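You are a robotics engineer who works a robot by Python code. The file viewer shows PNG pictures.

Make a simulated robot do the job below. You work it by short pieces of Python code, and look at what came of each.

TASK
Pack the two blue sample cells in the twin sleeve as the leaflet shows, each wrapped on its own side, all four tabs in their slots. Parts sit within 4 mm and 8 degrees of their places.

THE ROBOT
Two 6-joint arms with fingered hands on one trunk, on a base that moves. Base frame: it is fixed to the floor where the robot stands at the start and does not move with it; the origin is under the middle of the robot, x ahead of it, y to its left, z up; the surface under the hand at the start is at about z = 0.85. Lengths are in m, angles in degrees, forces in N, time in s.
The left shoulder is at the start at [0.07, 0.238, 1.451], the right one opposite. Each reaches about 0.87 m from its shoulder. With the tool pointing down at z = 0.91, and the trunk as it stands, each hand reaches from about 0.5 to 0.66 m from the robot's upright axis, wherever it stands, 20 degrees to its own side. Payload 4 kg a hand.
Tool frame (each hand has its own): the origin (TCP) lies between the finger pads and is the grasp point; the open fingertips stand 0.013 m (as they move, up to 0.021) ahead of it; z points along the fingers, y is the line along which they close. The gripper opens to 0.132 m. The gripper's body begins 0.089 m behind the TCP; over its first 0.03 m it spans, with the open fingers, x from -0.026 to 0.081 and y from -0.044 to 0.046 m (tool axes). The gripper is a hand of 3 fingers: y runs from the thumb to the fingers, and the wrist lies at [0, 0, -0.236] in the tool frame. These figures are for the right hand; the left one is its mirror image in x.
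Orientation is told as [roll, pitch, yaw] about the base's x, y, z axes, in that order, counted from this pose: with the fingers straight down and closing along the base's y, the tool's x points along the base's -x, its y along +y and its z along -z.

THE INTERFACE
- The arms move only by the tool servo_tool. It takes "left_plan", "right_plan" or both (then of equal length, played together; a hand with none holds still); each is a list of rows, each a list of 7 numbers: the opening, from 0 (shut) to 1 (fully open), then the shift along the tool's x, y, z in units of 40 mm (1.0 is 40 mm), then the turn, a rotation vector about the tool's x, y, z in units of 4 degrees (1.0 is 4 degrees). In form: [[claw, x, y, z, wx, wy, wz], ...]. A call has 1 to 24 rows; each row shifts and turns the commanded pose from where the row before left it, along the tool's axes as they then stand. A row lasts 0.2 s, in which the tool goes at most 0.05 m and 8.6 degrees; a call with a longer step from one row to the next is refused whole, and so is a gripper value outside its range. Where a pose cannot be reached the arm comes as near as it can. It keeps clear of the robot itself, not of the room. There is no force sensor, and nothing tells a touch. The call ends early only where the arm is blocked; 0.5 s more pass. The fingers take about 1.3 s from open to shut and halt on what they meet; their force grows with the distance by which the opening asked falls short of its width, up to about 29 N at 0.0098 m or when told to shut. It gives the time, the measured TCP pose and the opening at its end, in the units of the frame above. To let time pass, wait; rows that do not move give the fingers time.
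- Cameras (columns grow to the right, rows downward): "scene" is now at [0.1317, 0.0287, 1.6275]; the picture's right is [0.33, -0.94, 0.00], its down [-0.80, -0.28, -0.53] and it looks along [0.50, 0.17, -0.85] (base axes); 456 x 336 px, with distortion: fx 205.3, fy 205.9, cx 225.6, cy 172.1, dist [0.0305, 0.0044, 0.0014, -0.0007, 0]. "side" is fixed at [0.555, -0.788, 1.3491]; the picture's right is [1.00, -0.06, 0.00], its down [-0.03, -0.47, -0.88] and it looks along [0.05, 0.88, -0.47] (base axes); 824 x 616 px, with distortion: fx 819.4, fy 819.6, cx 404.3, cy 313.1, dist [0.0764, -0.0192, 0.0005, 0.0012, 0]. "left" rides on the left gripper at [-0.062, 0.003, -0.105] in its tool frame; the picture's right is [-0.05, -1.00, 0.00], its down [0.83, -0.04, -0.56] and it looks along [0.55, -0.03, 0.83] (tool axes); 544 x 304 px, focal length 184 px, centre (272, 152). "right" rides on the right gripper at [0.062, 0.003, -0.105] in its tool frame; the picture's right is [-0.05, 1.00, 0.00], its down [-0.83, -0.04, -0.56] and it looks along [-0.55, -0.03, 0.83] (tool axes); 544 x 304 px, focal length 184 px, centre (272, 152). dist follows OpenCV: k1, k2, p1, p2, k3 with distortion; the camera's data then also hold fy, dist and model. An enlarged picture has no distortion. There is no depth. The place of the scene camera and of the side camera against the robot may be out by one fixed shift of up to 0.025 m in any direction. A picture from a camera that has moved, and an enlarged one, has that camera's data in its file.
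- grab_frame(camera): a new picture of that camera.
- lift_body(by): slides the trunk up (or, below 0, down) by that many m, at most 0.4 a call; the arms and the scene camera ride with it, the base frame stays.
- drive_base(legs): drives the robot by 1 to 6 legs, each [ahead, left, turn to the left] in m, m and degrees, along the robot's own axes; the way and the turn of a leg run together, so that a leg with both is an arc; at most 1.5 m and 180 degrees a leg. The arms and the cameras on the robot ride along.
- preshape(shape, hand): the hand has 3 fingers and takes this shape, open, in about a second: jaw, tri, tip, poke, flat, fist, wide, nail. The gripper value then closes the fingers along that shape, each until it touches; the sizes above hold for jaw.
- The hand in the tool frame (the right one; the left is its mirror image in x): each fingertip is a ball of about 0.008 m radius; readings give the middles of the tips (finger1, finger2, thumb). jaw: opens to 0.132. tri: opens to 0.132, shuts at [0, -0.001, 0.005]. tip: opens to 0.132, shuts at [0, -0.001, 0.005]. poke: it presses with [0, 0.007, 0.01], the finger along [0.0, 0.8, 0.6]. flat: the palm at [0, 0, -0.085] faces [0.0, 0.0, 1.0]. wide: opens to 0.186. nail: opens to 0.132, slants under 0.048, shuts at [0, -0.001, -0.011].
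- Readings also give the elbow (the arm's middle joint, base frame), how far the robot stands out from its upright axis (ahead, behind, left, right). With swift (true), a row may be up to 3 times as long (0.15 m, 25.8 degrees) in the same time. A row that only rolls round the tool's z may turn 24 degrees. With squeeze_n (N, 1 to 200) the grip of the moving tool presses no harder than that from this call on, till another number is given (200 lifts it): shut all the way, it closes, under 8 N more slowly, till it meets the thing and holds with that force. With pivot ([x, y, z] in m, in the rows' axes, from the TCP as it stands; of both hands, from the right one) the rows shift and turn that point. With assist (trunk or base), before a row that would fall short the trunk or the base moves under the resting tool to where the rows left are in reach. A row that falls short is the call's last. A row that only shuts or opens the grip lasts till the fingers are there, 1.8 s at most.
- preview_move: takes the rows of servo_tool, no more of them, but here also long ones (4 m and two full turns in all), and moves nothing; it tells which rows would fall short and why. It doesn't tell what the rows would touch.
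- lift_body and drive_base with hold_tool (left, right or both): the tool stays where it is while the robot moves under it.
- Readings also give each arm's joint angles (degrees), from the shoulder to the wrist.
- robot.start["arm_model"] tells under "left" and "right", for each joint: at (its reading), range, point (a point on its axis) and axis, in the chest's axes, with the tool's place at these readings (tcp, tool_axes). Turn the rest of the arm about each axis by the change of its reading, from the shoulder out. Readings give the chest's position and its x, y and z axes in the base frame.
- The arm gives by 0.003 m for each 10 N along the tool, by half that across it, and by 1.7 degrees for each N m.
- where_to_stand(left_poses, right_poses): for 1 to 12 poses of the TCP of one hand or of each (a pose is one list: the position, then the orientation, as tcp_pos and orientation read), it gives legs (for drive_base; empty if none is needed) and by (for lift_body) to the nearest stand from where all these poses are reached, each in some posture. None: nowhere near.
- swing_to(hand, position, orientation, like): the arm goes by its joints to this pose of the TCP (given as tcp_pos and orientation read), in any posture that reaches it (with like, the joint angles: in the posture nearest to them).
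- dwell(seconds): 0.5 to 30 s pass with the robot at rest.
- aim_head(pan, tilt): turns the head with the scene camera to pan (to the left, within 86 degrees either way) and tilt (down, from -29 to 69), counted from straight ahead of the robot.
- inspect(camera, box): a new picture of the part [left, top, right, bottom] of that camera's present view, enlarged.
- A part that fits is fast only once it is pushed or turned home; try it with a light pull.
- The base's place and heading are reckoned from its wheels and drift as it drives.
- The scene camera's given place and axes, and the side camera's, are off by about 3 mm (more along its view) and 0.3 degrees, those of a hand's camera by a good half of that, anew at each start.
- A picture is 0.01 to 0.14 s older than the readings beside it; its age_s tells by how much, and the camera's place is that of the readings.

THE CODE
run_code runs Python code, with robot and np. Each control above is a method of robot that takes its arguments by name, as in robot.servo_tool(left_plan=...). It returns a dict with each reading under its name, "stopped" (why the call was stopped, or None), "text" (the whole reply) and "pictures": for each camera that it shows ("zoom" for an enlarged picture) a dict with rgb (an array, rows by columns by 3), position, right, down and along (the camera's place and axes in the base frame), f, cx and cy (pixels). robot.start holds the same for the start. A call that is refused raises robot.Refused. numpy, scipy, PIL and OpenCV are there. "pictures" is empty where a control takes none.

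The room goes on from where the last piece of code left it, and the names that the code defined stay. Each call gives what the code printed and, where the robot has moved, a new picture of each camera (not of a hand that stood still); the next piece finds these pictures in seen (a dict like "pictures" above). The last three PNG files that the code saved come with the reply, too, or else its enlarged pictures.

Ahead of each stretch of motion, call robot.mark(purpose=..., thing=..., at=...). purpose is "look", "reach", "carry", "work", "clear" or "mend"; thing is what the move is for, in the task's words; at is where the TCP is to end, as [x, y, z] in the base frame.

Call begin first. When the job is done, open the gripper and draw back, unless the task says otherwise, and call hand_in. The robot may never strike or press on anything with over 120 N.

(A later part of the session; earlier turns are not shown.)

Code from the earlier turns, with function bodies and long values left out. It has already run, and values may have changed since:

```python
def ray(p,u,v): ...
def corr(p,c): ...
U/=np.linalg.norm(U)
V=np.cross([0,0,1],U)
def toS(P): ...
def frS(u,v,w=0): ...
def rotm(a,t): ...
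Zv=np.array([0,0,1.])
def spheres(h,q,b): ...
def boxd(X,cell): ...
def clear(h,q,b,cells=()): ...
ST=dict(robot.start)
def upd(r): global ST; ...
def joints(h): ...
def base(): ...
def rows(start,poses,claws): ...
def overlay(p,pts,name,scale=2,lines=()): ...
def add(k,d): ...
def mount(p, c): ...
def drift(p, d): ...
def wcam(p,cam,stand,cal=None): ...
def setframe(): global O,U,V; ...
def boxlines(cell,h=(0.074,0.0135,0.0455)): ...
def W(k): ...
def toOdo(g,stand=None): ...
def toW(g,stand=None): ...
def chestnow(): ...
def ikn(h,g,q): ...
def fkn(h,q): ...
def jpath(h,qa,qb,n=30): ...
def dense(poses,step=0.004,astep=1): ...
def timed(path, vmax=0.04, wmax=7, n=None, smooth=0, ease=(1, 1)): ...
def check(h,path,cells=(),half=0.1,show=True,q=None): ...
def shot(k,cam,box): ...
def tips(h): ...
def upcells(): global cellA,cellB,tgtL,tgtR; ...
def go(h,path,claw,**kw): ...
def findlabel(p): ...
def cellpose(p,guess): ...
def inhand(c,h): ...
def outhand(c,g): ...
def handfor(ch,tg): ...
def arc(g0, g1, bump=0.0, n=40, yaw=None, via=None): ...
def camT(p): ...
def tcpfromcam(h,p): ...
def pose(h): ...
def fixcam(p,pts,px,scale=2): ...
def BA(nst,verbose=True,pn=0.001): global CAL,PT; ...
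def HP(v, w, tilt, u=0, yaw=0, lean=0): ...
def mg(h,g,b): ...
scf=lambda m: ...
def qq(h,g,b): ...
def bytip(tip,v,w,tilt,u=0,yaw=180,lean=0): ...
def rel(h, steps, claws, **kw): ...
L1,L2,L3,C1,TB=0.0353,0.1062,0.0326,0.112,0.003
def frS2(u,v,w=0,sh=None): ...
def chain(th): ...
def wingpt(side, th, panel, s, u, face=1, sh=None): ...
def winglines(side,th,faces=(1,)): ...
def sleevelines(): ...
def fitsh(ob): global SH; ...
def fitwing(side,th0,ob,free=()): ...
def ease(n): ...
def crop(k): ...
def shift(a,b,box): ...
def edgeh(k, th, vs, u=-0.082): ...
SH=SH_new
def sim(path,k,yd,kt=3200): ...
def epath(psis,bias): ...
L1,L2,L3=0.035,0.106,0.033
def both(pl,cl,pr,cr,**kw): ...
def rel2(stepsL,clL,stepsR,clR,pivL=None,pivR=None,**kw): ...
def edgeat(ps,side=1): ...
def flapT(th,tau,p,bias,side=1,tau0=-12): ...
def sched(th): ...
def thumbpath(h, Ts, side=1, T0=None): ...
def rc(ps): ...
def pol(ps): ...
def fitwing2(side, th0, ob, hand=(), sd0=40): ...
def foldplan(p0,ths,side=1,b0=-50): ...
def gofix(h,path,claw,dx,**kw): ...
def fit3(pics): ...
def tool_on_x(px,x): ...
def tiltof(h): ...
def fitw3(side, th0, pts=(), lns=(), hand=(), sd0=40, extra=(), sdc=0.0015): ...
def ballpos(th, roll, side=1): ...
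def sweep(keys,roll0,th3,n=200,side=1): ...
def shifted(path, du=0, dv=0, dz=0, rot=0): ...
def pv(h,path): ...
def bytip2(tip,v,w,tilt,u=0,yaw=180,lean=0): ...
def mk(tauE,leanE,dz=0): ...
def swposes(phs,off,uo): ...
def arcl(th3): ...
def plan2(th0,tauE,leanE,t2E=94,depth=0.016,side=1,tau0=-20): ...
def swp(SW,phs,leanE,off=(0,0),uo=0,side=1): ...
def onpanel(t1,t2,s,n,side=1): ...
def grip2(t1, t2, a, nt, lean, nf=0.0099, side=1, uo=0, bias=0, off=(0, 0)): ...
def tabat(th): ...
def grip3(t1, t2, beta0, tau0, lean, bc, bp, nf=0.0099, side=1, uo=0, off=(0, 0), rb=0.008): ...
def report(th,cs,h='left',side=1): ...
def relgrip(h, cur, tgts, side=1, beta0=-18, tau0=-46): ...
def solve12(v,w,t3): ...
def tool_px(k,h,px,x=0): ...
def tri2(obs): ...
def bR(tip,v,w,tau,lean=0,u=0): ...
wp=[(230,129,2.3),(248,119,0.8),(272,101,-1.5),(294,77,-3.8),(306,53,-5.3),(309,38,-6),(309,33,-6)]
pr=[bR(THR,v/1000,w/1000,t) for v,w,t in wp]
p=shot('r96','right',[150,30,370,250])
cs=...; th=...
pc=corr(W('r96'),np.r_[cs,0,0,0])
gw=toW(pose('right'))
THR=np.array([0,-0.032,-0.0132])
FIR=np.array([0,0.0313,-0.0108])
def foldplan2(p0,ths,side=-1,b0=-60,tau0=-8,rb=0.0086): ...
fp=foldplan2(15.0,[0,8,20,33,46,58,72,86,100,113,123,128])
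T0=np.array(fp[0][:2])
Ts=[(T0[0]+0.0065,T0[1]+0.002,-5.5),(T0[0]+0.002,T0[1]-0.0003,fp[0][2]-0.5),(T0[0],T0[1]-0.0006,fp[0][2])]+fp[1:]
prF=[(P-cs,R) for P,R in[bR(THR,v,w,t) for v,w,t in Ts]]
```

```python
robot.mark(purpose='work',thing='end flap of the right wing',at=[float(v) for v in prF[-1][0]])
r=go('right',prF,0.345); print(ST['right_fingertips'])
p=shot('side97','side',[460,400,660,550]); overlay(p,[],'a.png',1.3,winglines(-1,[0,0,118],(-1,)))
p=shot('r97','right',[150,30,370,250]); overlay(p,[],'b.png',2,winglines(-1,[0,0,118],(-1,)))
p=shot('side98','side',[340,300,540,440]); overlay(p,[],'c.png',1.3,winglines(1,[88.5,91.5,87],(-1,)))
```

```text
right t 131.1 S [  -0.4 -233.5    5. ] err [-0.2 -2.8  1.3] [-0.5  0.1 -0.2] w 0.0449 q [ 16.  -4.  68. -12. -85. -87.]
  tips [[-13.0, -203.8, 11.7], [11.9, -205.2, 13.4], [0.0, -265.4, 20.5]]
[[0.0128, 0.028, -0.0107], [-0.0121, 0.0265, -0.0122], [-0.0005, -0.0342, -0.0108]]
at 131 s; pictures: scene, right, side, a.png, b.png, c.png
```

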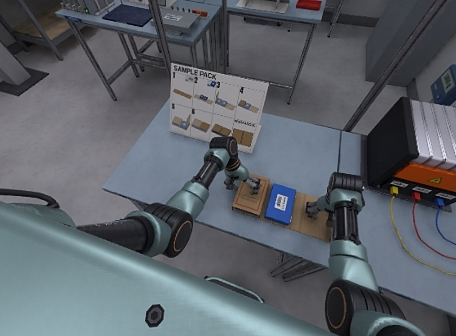

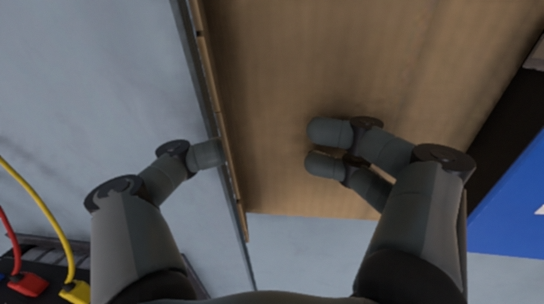

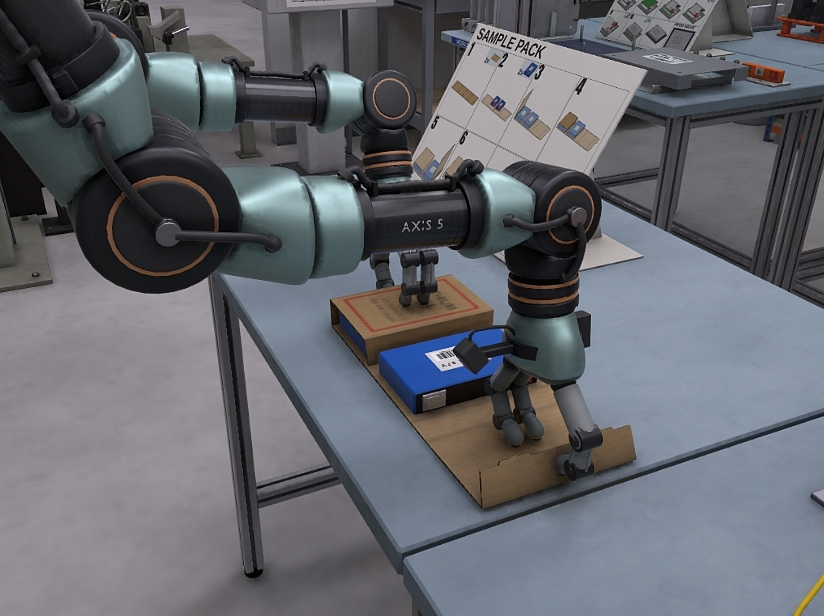

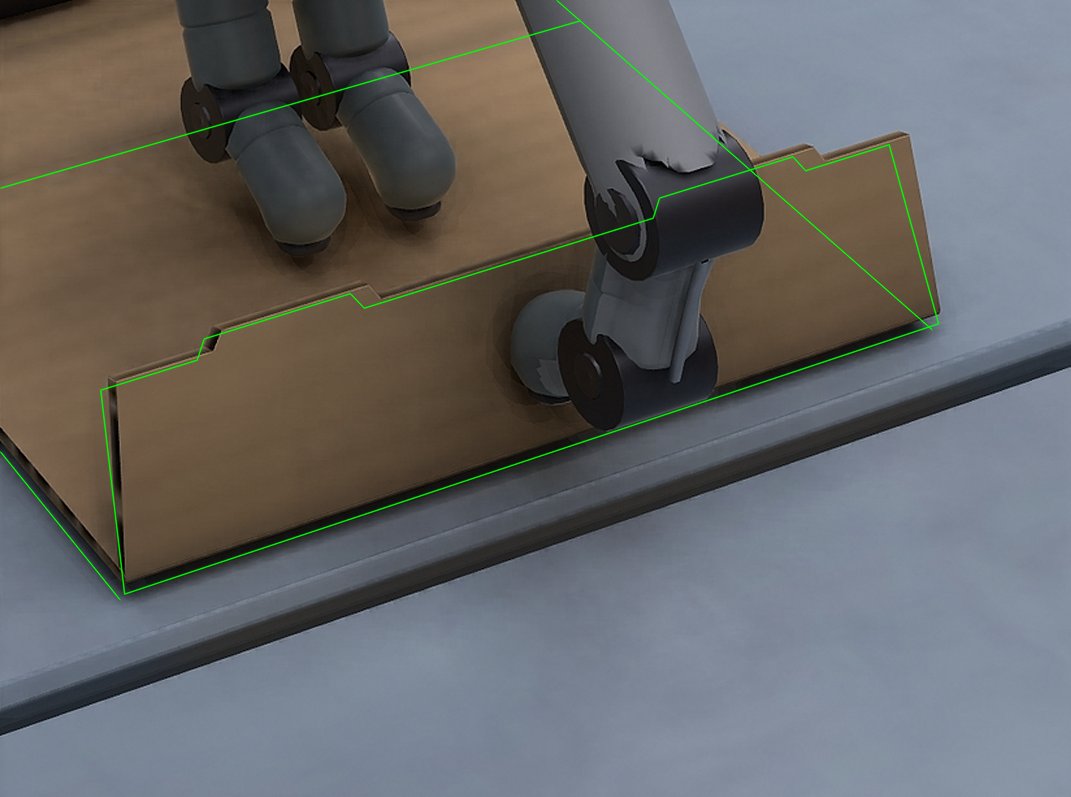

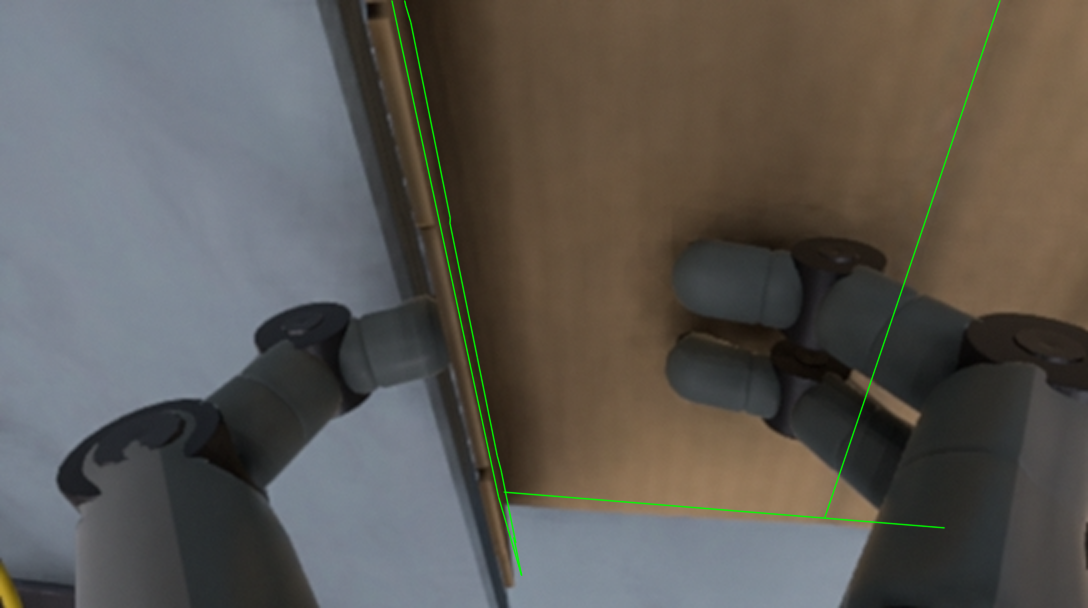

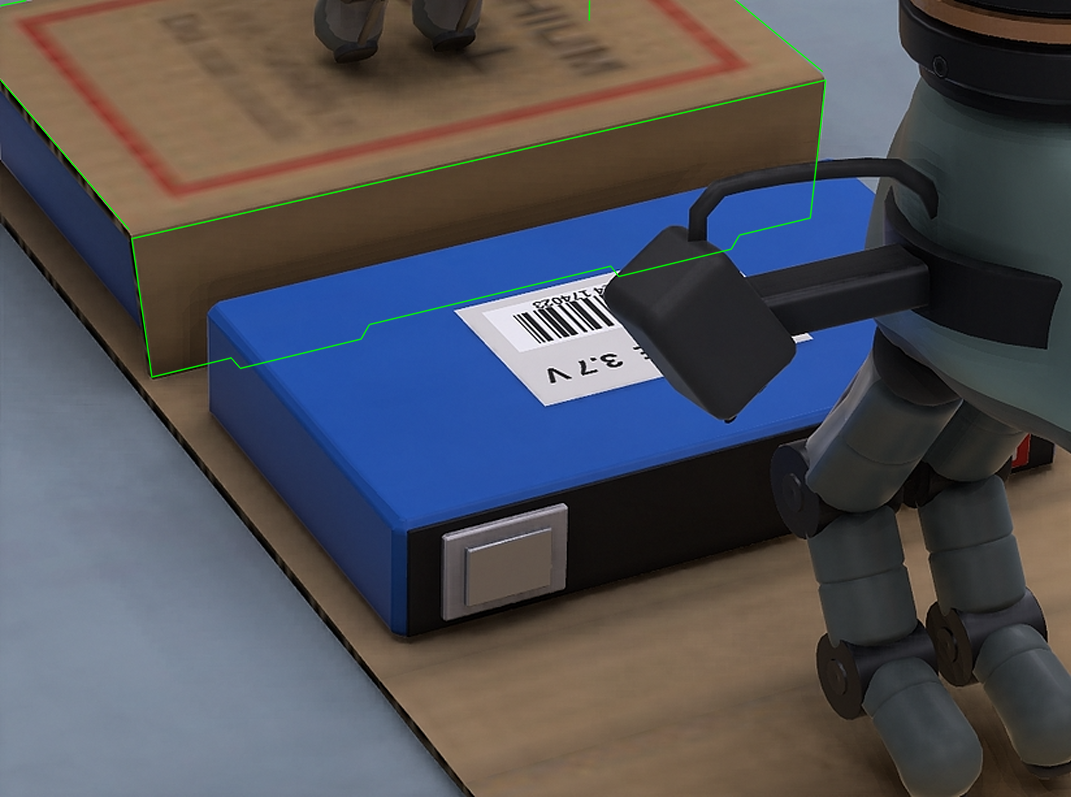

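```python
def fitflapR(k,a,b,c,d,th0):
    return fitw3(-1,th0,[(k,(3,L3,-0.079,-1),a),(k,(3,L3,0.079,-1),b),(k,(3,0,-0.082,-1),c),(k,(3,0,0.082,-1),d)],sd0=[0.3,5,40])[0]
th=fitflapR('side97',(118,384),(909,135),(125,582),(941,312),[0,1,105])
overlay(W('side97'),[],'a.png',1.3,winglines(-1,th,(-1,)))
o,d=ray(W('side97'),565/1.3,348/1.3); X=o+d*((frS(0,0,0)-o)@U)/(d@U); print('thumb by side ray at u=0',toS(X)*1000)
```

```text
th [  0.    1.6 107.7] sd [0.3 0.4 0.5] rms 0.48 chain [[112.0, -1.5], [147.0, -1.5], [253.0, 1.4], [242.1, 32.6]] tab [241.1  35.4] cam [0. 0. 0.] [1.5 1.5 1.5]
  res [-1.  -0.3  0.6  1.1  0.4 -0.5 -0.1 -0.3]
thumb by side ray at u=0 [   0.     -266.127    21.5811]
at 131 s; pictures: a.png
```

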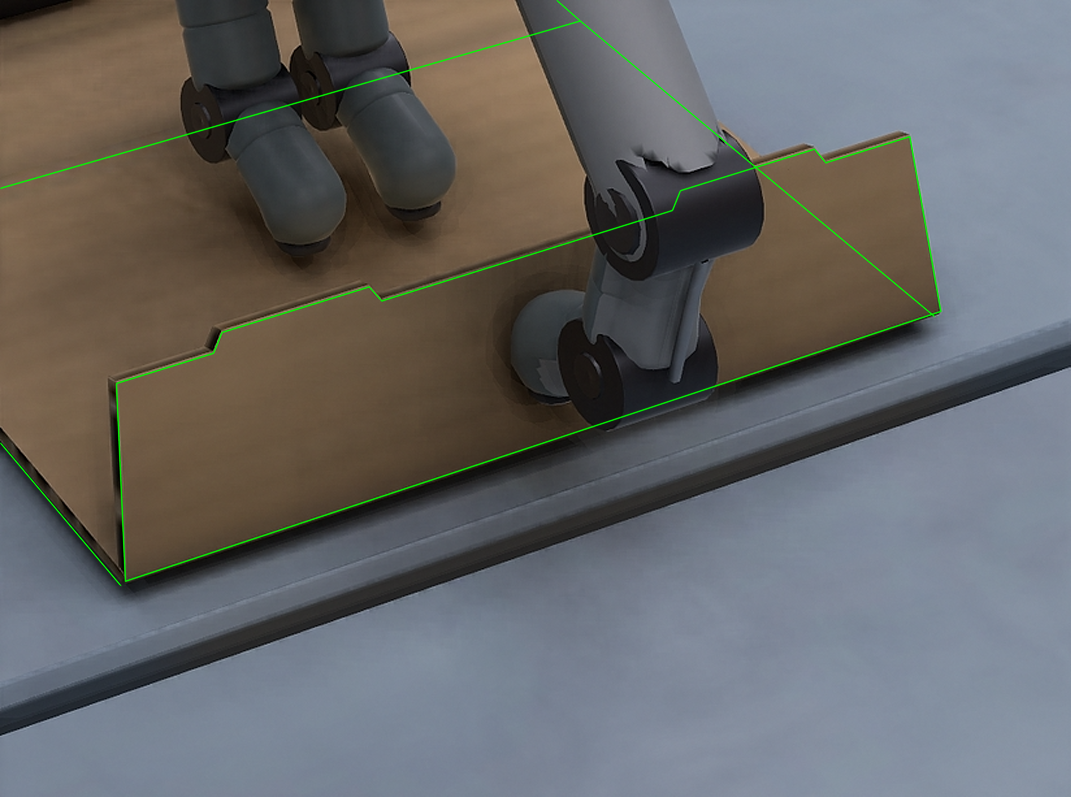

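```python
robot.mark(purpose='work',thing='end flap of the right wing',at=[float(v) for v in pose('right')[0]+0.003*V-0.003*Zv])
r=rel('right',[(0,1.0,-2,1.8),(0,2,-4.3,4),(0,2.7,-6,5.5)],0.345,piv=(0,-0.2665,0.021))
p=shot('side99','side',[460,400,660,550]); overlay(p,[],'a.png',1.3,winglines(-1,[0,0,126],(-1,)))
p=shot('r99','right',[150,30,370,250]); overlay(p,[],'b.png',2,winglines(-1,[0,0,126],(-1,)))
```

```text
right t 132.3 w 0.0474 [[0.0122, 0.0308, -0.0108], [-0.0119, 0.0302, -0.0106], [-0.0001, -0.0346, -0.0118]] q [ 16.  -2.  69.  -4. -85. -89.]
  tips [[-12.3, -201.6, 13.1], [11.8, -202.3, 12.9], [-0.3, -266.9, 17.1]]
at 133 s; pictures: scene, right, side, a.png, b.png
```

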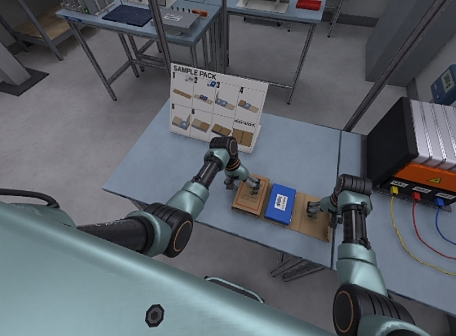

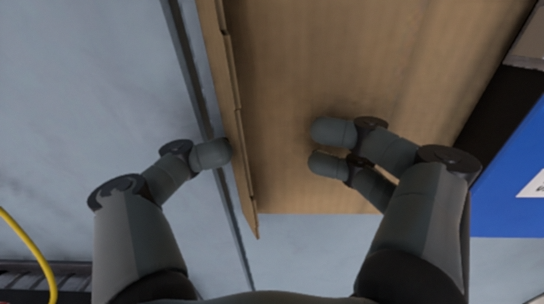

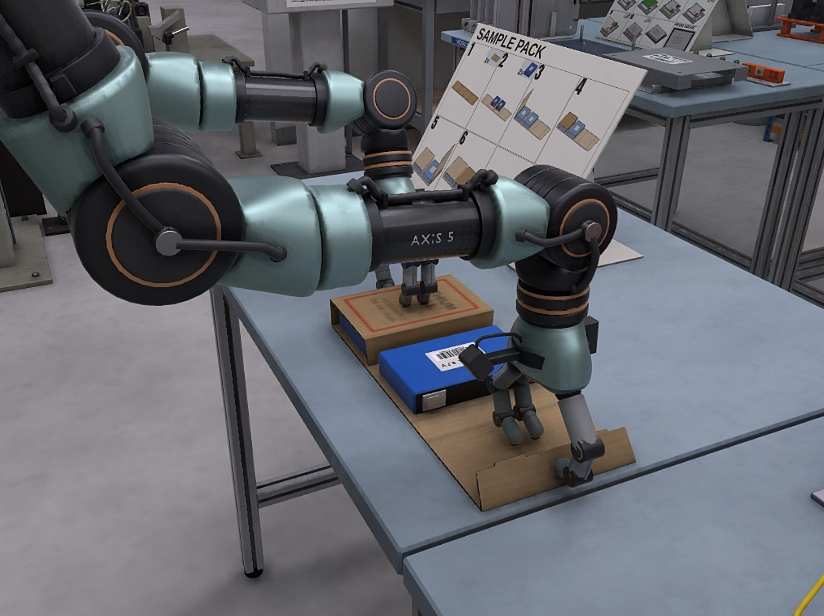

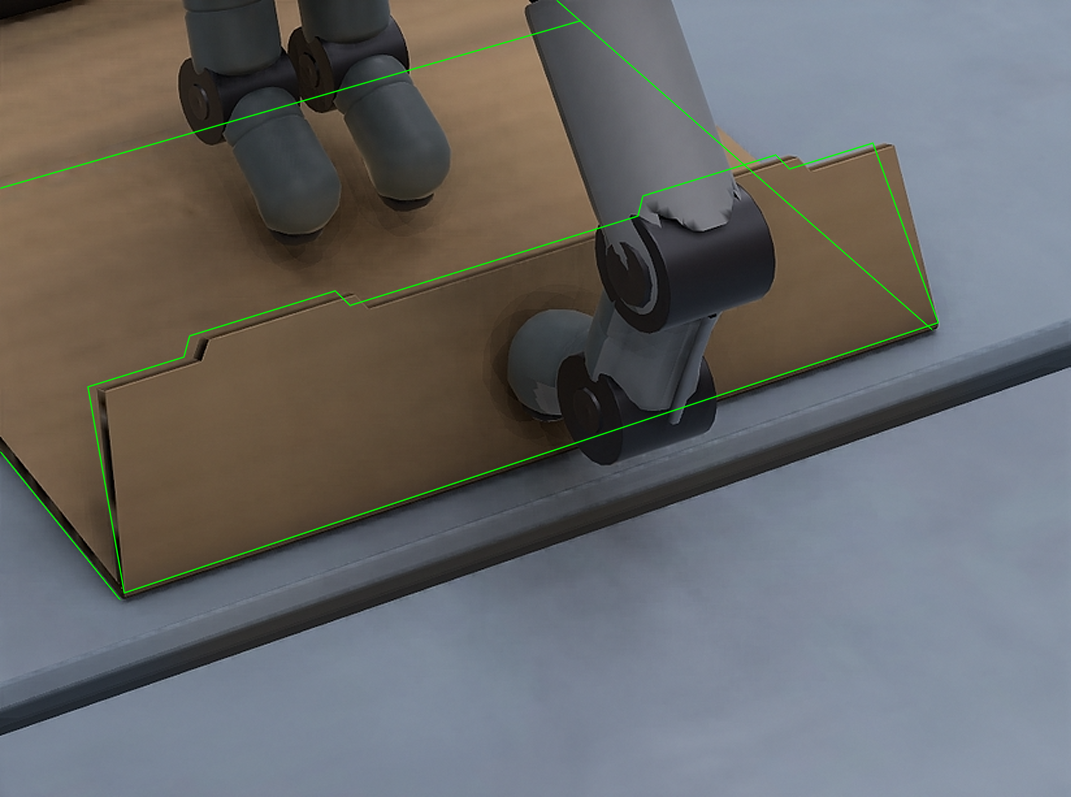

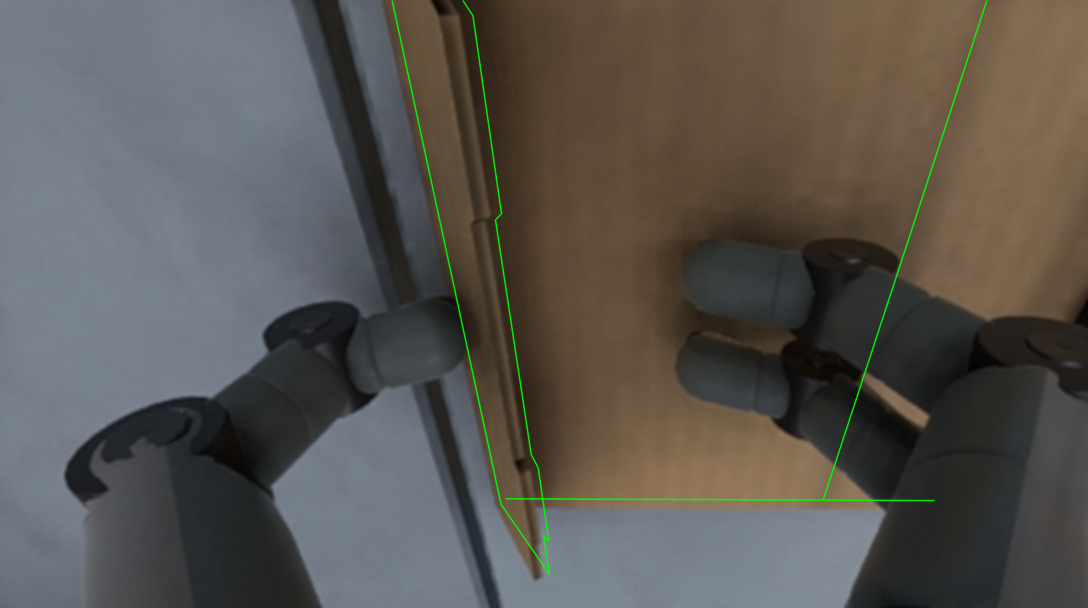

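```python
th=fitflapR('side99',(107,393),(892,147),(124,594),(938,324),[0,0,116])
g=pose('right'); gw=toW(g); print('measured TCP',toS(gw[0])*1000,'tilt',tiltof('right'),'thumb',toS(gw[0]+gw[1]@THR)*1000)
c=toW(prF[-1]); print('cmd thumb',toS(c[0]+c[1]@THR)*1000+[0,2.7,-6])
o,d=ray(W('side99'),561/1.3,364/1.3); X=o+d*((frS(0,0,0)-o)@U)/(d@U); print('thumb by side ray at u=0',toS(X)*1000)
upd(robot.grab_frame(camera='left')); print(np.round(toS(tips('left'))*1000,1).tolist())
p=shot('side100','side',[315,270,415,370]); overlay(p,[],'b.png',1.3,winglines(1,[88.5,91.5,87],(-1,)))
p=shot('side101','side',[465,460,525,520]); overlay(p,[],'a.png',1.3,winglines(-1,th,(-1,)))
```

```text
th [ -0.   -0.  115.7] sd [0.3 0.4 0.6] rms 0.63 chain [[112.0, -1.5], [147.0, -1.5], [253.0, -1.6], [238.7, 28.2]] tab [237.4  30.9] cam [0. 0. 0.] [1.5 1.5 1.5]
  res [-1.5 -0.4  1.4 -0.4  0.5  0.7  0.4  0.4]
measured TCP [   0.1425 -235.1788    4.4826] tilt -2.7096271603068534 thumb [  -0.0469 -266.5186   19.1803]
cmd thumb [  -0.261  -257.924    15.0083]
thumb by side ray at u=0 [   0.     -265.572    17.8455]
[[-10.2, 43.5, 43.0], [14.1, 42.3, 42.8], [2.9, 107.8, 15.6]]
at 133 s; pictures: b.png, a.png
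```

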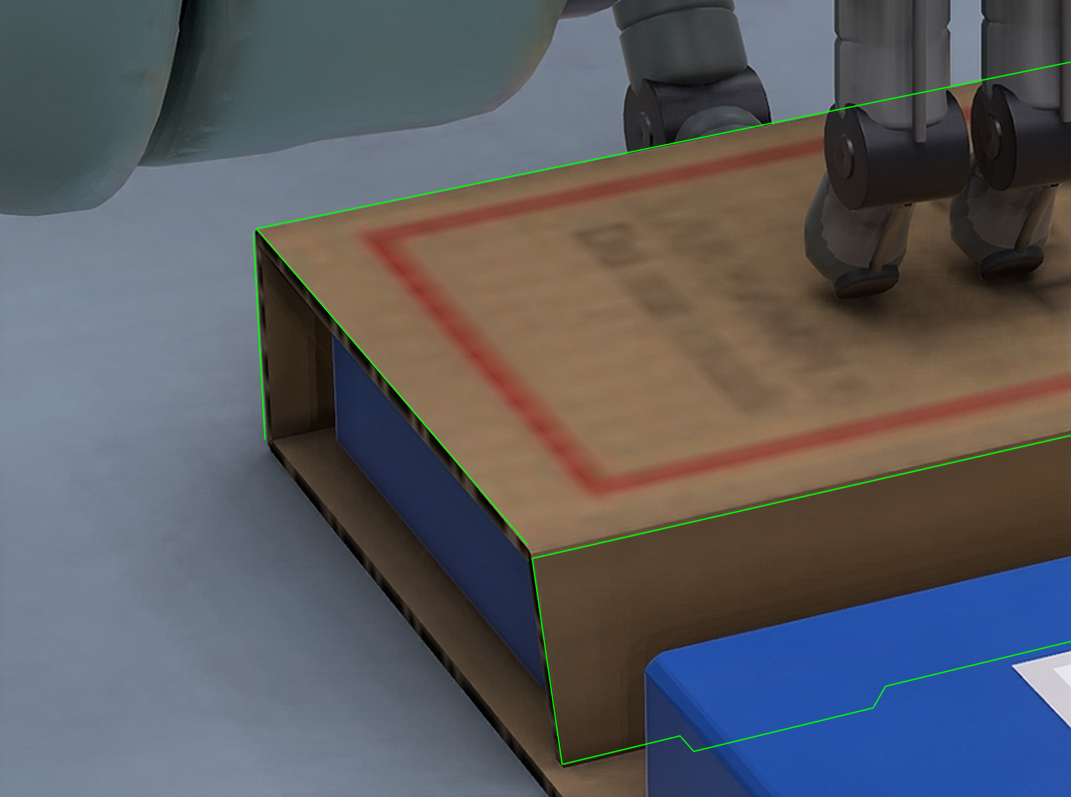

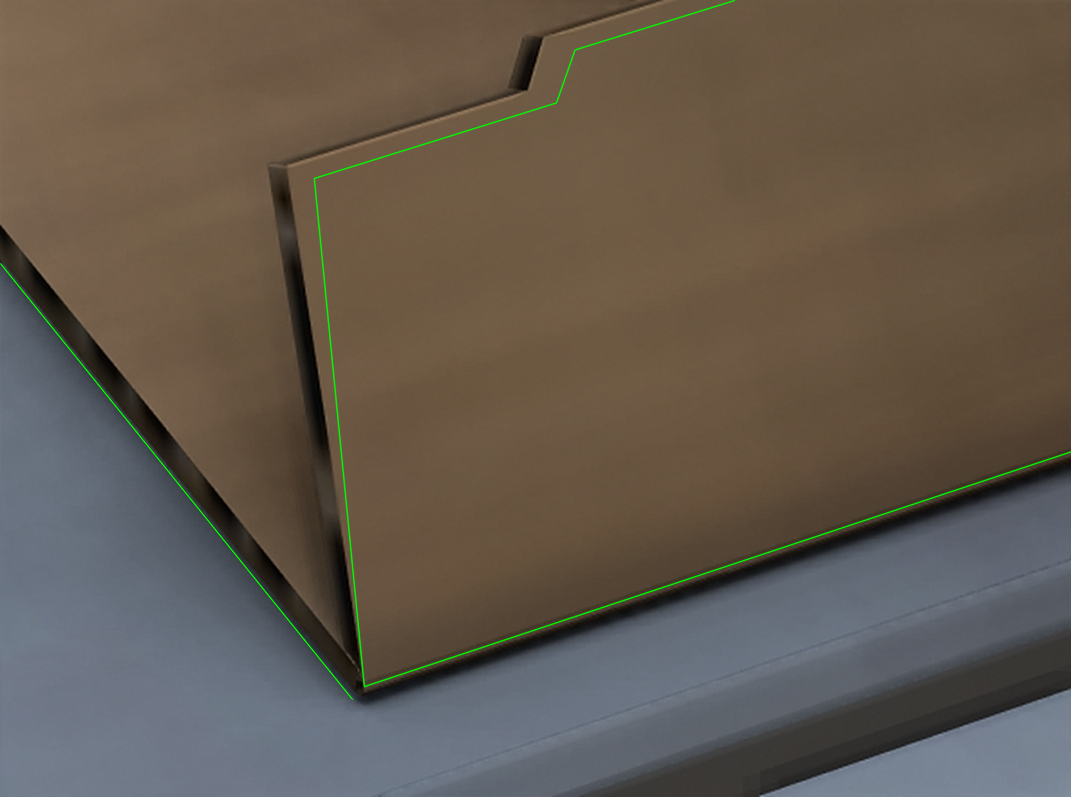

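```python
r=robot.grab_frame(camera='right'); upd(r); print(r['clock'])
p=shot('side102','side',[460,400,660,550]); overlay(p,[],'a.png',1.3,winglines(-1,[0,0,120],(-1,)))
p=shot('side103','side',[465,460,525,520]); overlay(p,[],'b.png',1.3,winglines(-1,[0,0,120],(-1,)))
gw=toW(pose('right')); print('thumb',toS(gw[0]+gw[1]@THR)*1000,tiltof('right'),ST['right_fingertips'])
```

```text
Traceback (most recent call last):
  File "code136", line 1, in <module>
    r=robot.grab_frame(camera='right'); upd(r); print(r['clock'])
                                                      ~^^^^^^^^^
KeyError: 'clock'
at 133 s; pictures: none, as the robot has not moved
```

```python
p=shot('side102','side',[460,400,660,550]); overlay(p,[],'a.png',1.3,winglines(-1,[0,0,120],(-1,)))
p=shot('side103','side',[465,460,525,520]); overlay(p,[],'b.png',1.3,winglines(-1,[0,0,120],(-1,)))
gw=toW(pose('right')); print('thumb',toS(gw[0]+gw[1]@THR)*1000,tiltof('right'))
```

```text
thumb [  -0.0469 -266.5186   19.1803] -2.7096271603068534
at 133 s; pictures: a.png, b.png
```

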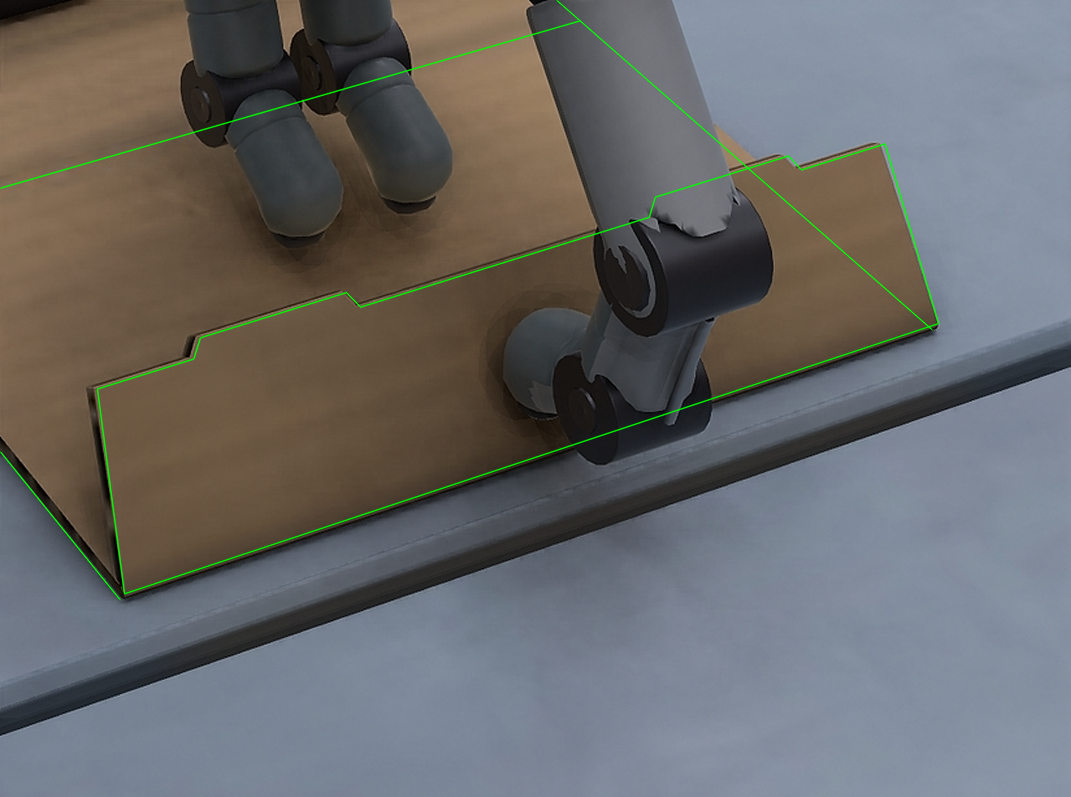

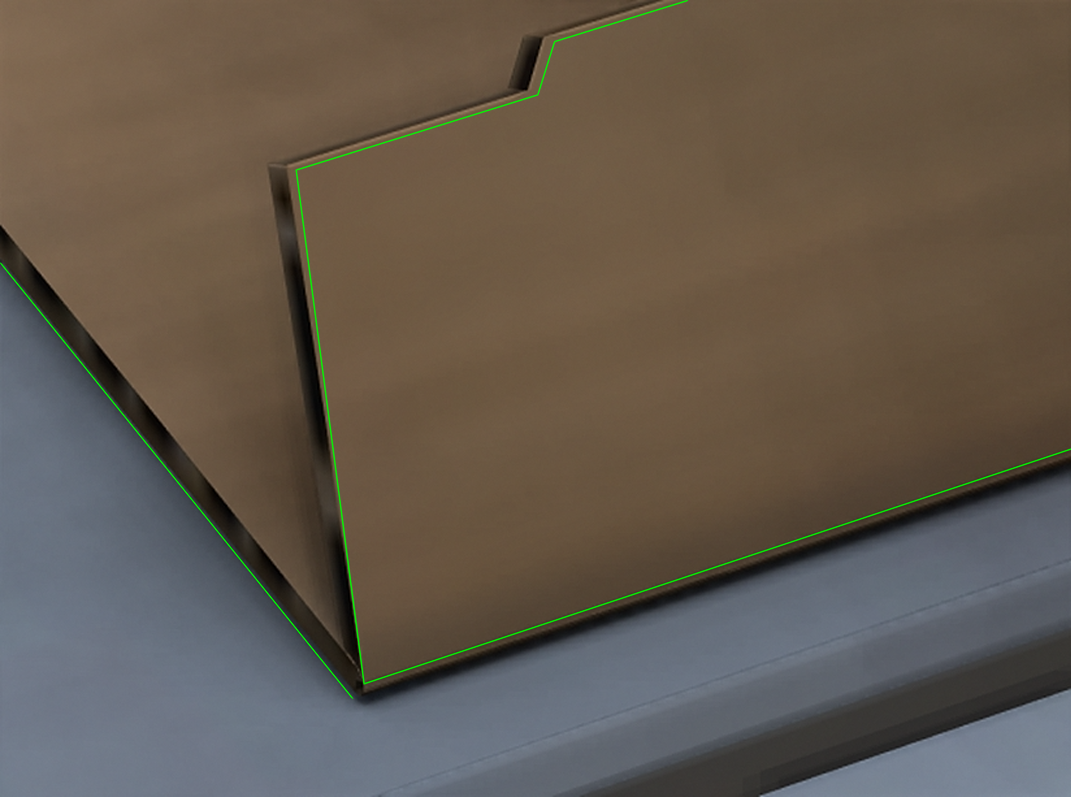

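```python
robot.mark(purpose='work',thing='end flap of the right wing',at=[float(v) for v in pose('right')[0]+0.002*V-0.001*Zv])
r=rel('right',[(0,1.2,-0.7,0.3),(0,2.0,-1.2,0.5),(0,2.0,-1.2,0.5)],0.345,piv=(0,-0.2645,0.0175))
p=shot('side104','side',[465,460,525,520]); overlay(p,[],'b.png',1.3,winglines(-1,[0,0,128],(-1,)))
```

```text
right t 133.8 w 0.0478 [[0.0122, 0.0308, -0.0108], [-0.0119, 0.0302, -0.0106], [0.0004, -0.0325, -0.011]] q [ 16.  -2.  69.  -4. -85. -89.]
  tips [[-11.8, -200.6, 12.3], [12.3, -201.3, 12.2], [-0.3, -263.9, 14.9]]
at 134 s; pictures: scene, side, b.png
```

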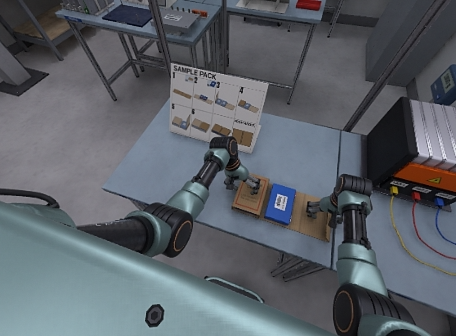

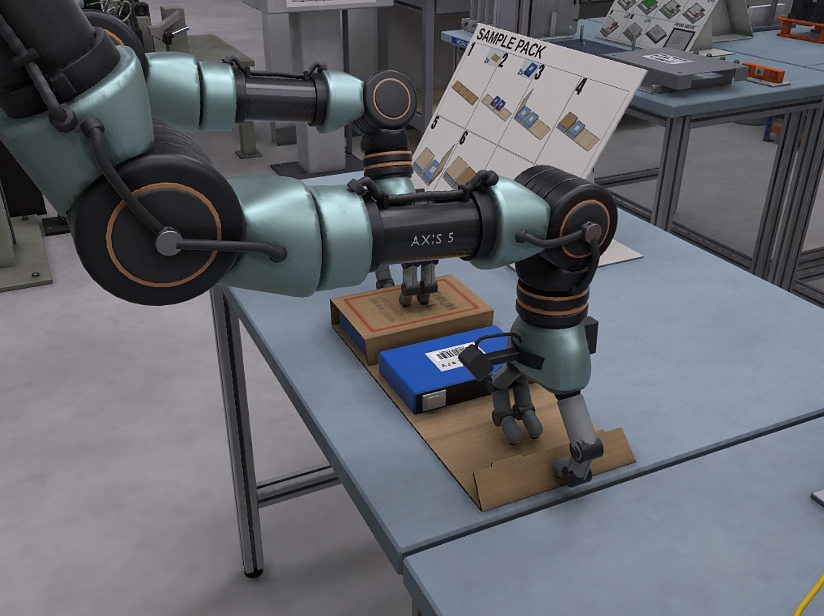

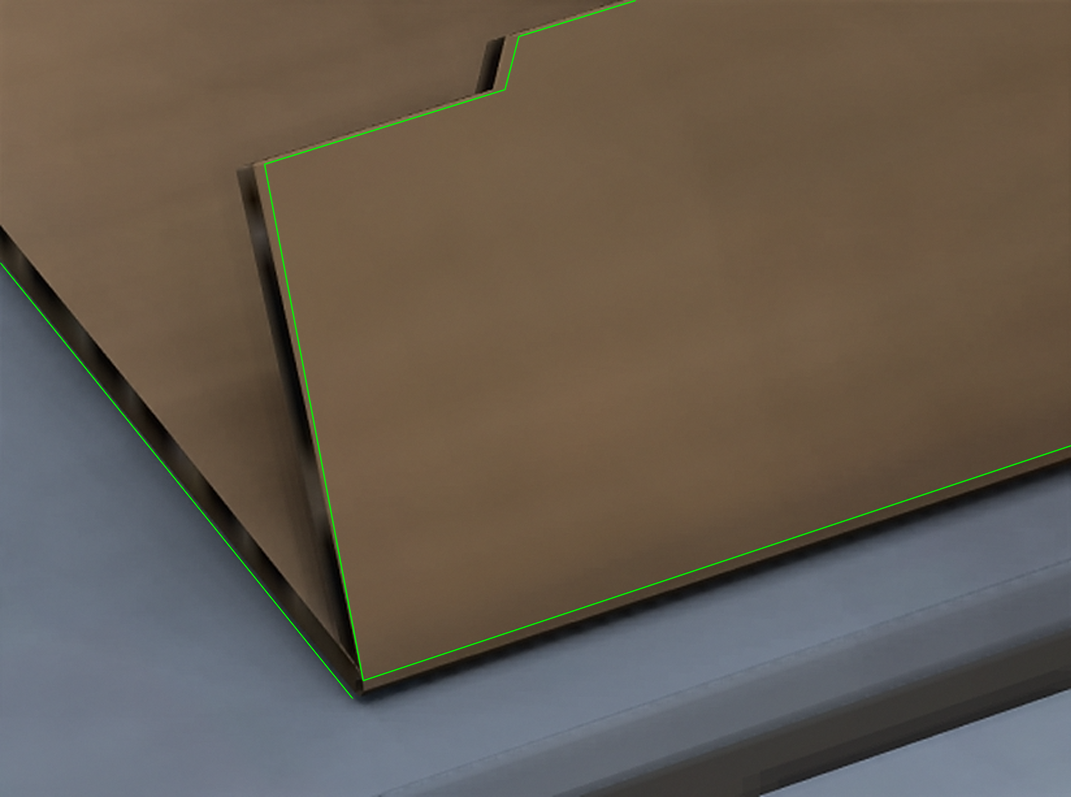

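```python
p=shot('side105','side',[465,460,525,520]); overlay(p,[],'a.png',1.3,winglines(-1,[0,0,128],(-1,)))
```

```text
at 134 s; pictures: a.png
```

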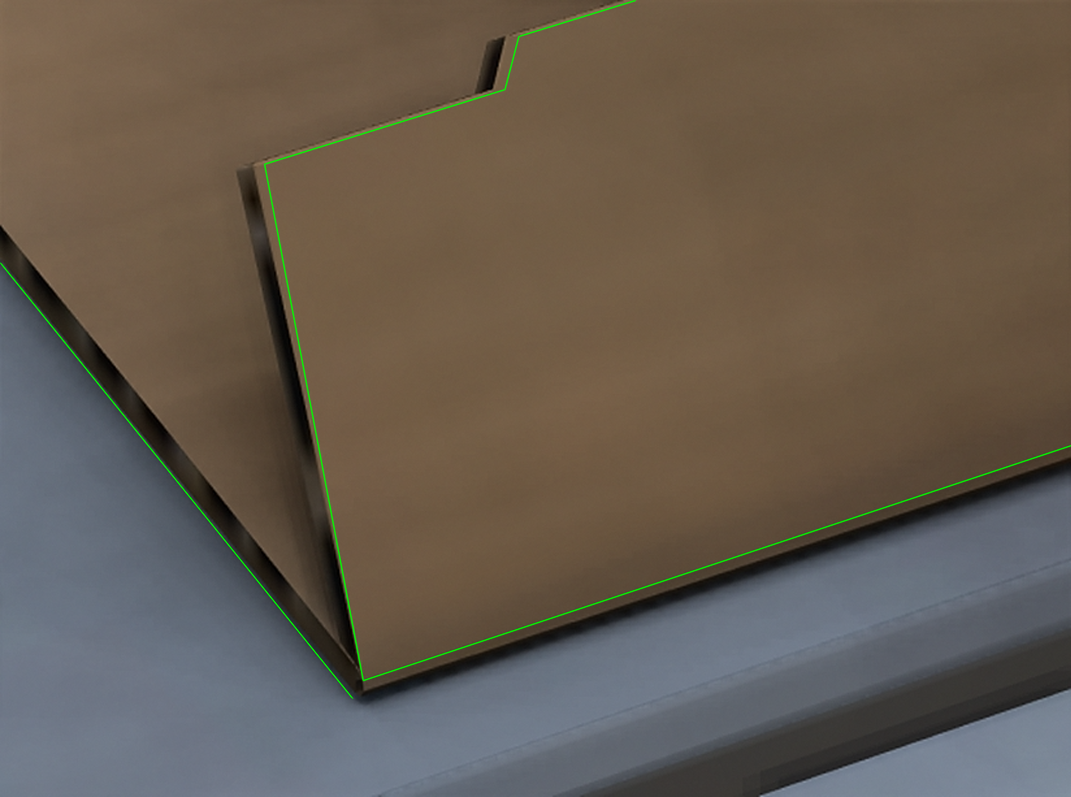

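```python
THR2=np.array([0,-0.037,-0.0078]); FIR2=np.array([0,0.0363,-0.0057])
c=toW(prF[-1]); Tc=toS(c[0]+c[1]@THR)+[0,0.0047,-0.0072]
cmd=bR(THR,-Tc[1],Tc[2],1.5,u=Tc[0])
wp=[(262,16,1.2,0),(269,18.5,0.5,0),(275,19.5,-1,0.2),(279,17,-3,0.55),(280,13,-5,0.85),(279,10.5,-6,1)]
pr=[bR(THR+(THR2-THR)*f,v/1000,w/1000,t) for v,w,t,f in wp]
robot.mark(purpose='reach',thing='right wing of the twin sleeve',at=[float(v) for v in pr[-1][0]])
r=upd(robot.servo_tool(right_plan=rows(cmd,pr,[0.345,0.345,0.372,0.396,0.42,0.42])))
gw=toW(pose('right')); print(ST['clock'],'thumb',toS(gw[0]+gw[1]@THR2)*1000,tiltof('right'),ST['right_fingertips'])
p=shot('side106','side',[460,400,660,550]); overlay(p,[],'a.png',1.3,winglines(-1,[0,3,89],(-1,)))
p=shot('r106','right',[150,30,370,250]); overlay(p,[],'b.png',2,winglines(-1,[0,3,89],(1,)))
```

```text
135.4 thumb [  -0.8936 -279.3896   11.9169] 6.039181938187027 [[0.0121, 0.0361, -0.0045], [-0.0113, 0.0362, -0.006], [0.0008, -0.0353, -0.007]]
at 135 s; pictures: scene, right, side, a.png, b.png
```

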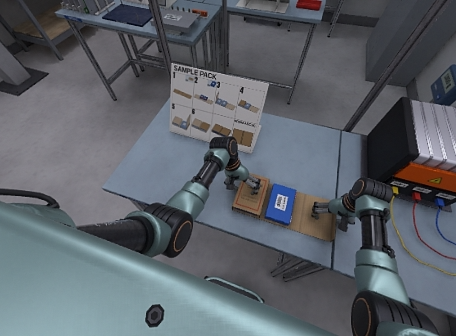

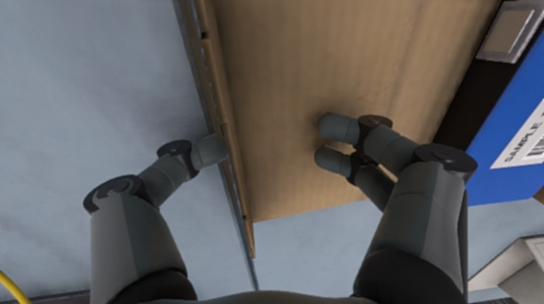

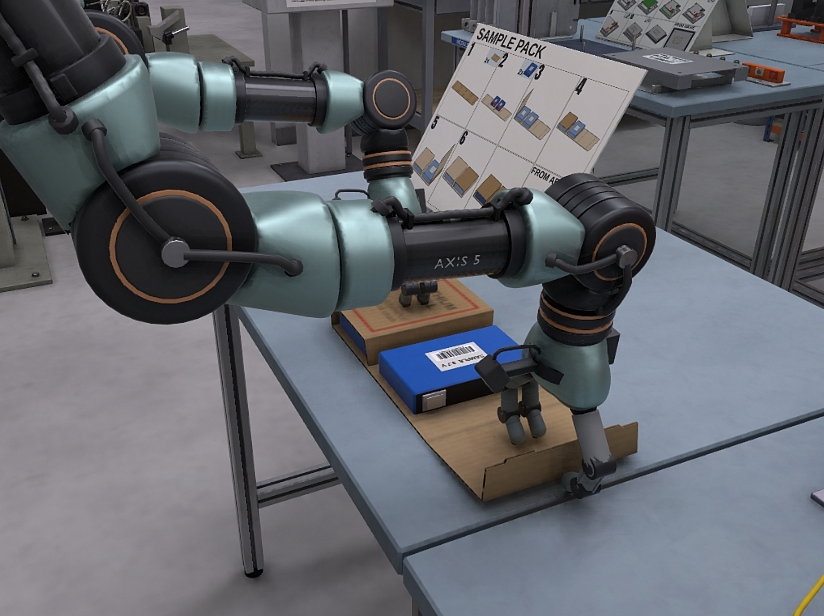

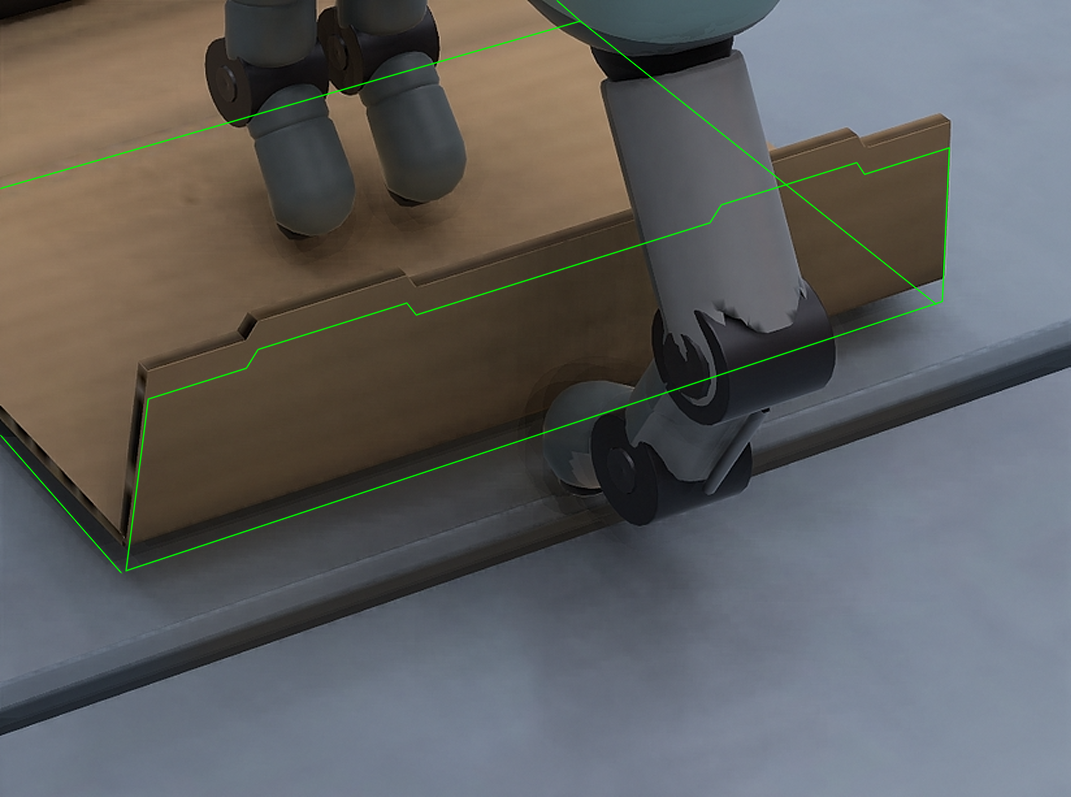

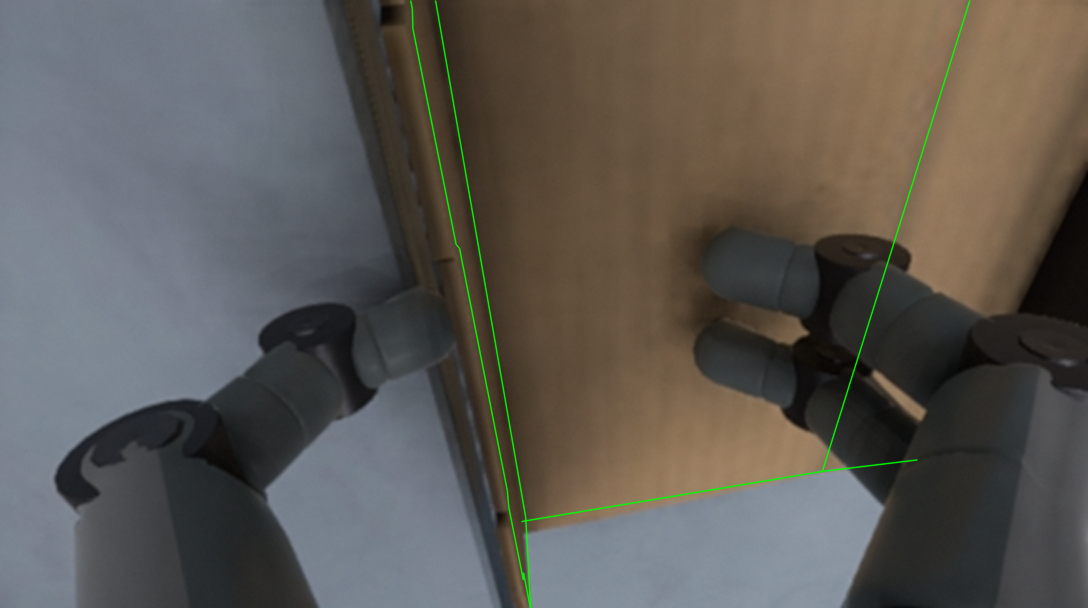

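```python
p=shot('side107','side',[460,400,660,550])
th=fitflapR('side106',(148,371),(950,121),(127,541),(944,278),[0.5,6,87])
overlay(p,[],'a.png',1.3,winglines(-1,th,(-1,)))
p=shot('r107','right',[100,0,400,304]); overlay(p,[],'b.png',2,winglines(-1,th,(1,)))
o,d=ray(W('side106'),597/1.3,434/1.3)
for uu in(-0.0009,0.0005): X=o+d*((frS(uu,0,0)-o)@U)/(d@U); print('thumb by side ray',toS(X)*1000)
```

```text
th [ 0.5  5.2 86.8] sd [0.3 0.4 0.5] rms 0.7 chain [[112.0, -1.5], [147.0, -1.2], [252.5, 9.3], [251.1, 42.3]] tab [250.9  45.3] cam [0. 0. 0.] [1.5 1.5 1.5]
  res [-0.1 -0.5  0.7 -0.2 -0.4  2.   0.6 -1.3]
thumb by side ray [  -0.9    -277.868    12.5394]
thumb by side ray [   0.5    -276.1805   10.7917]
at 135 s; pictures: a.png, b.png
```

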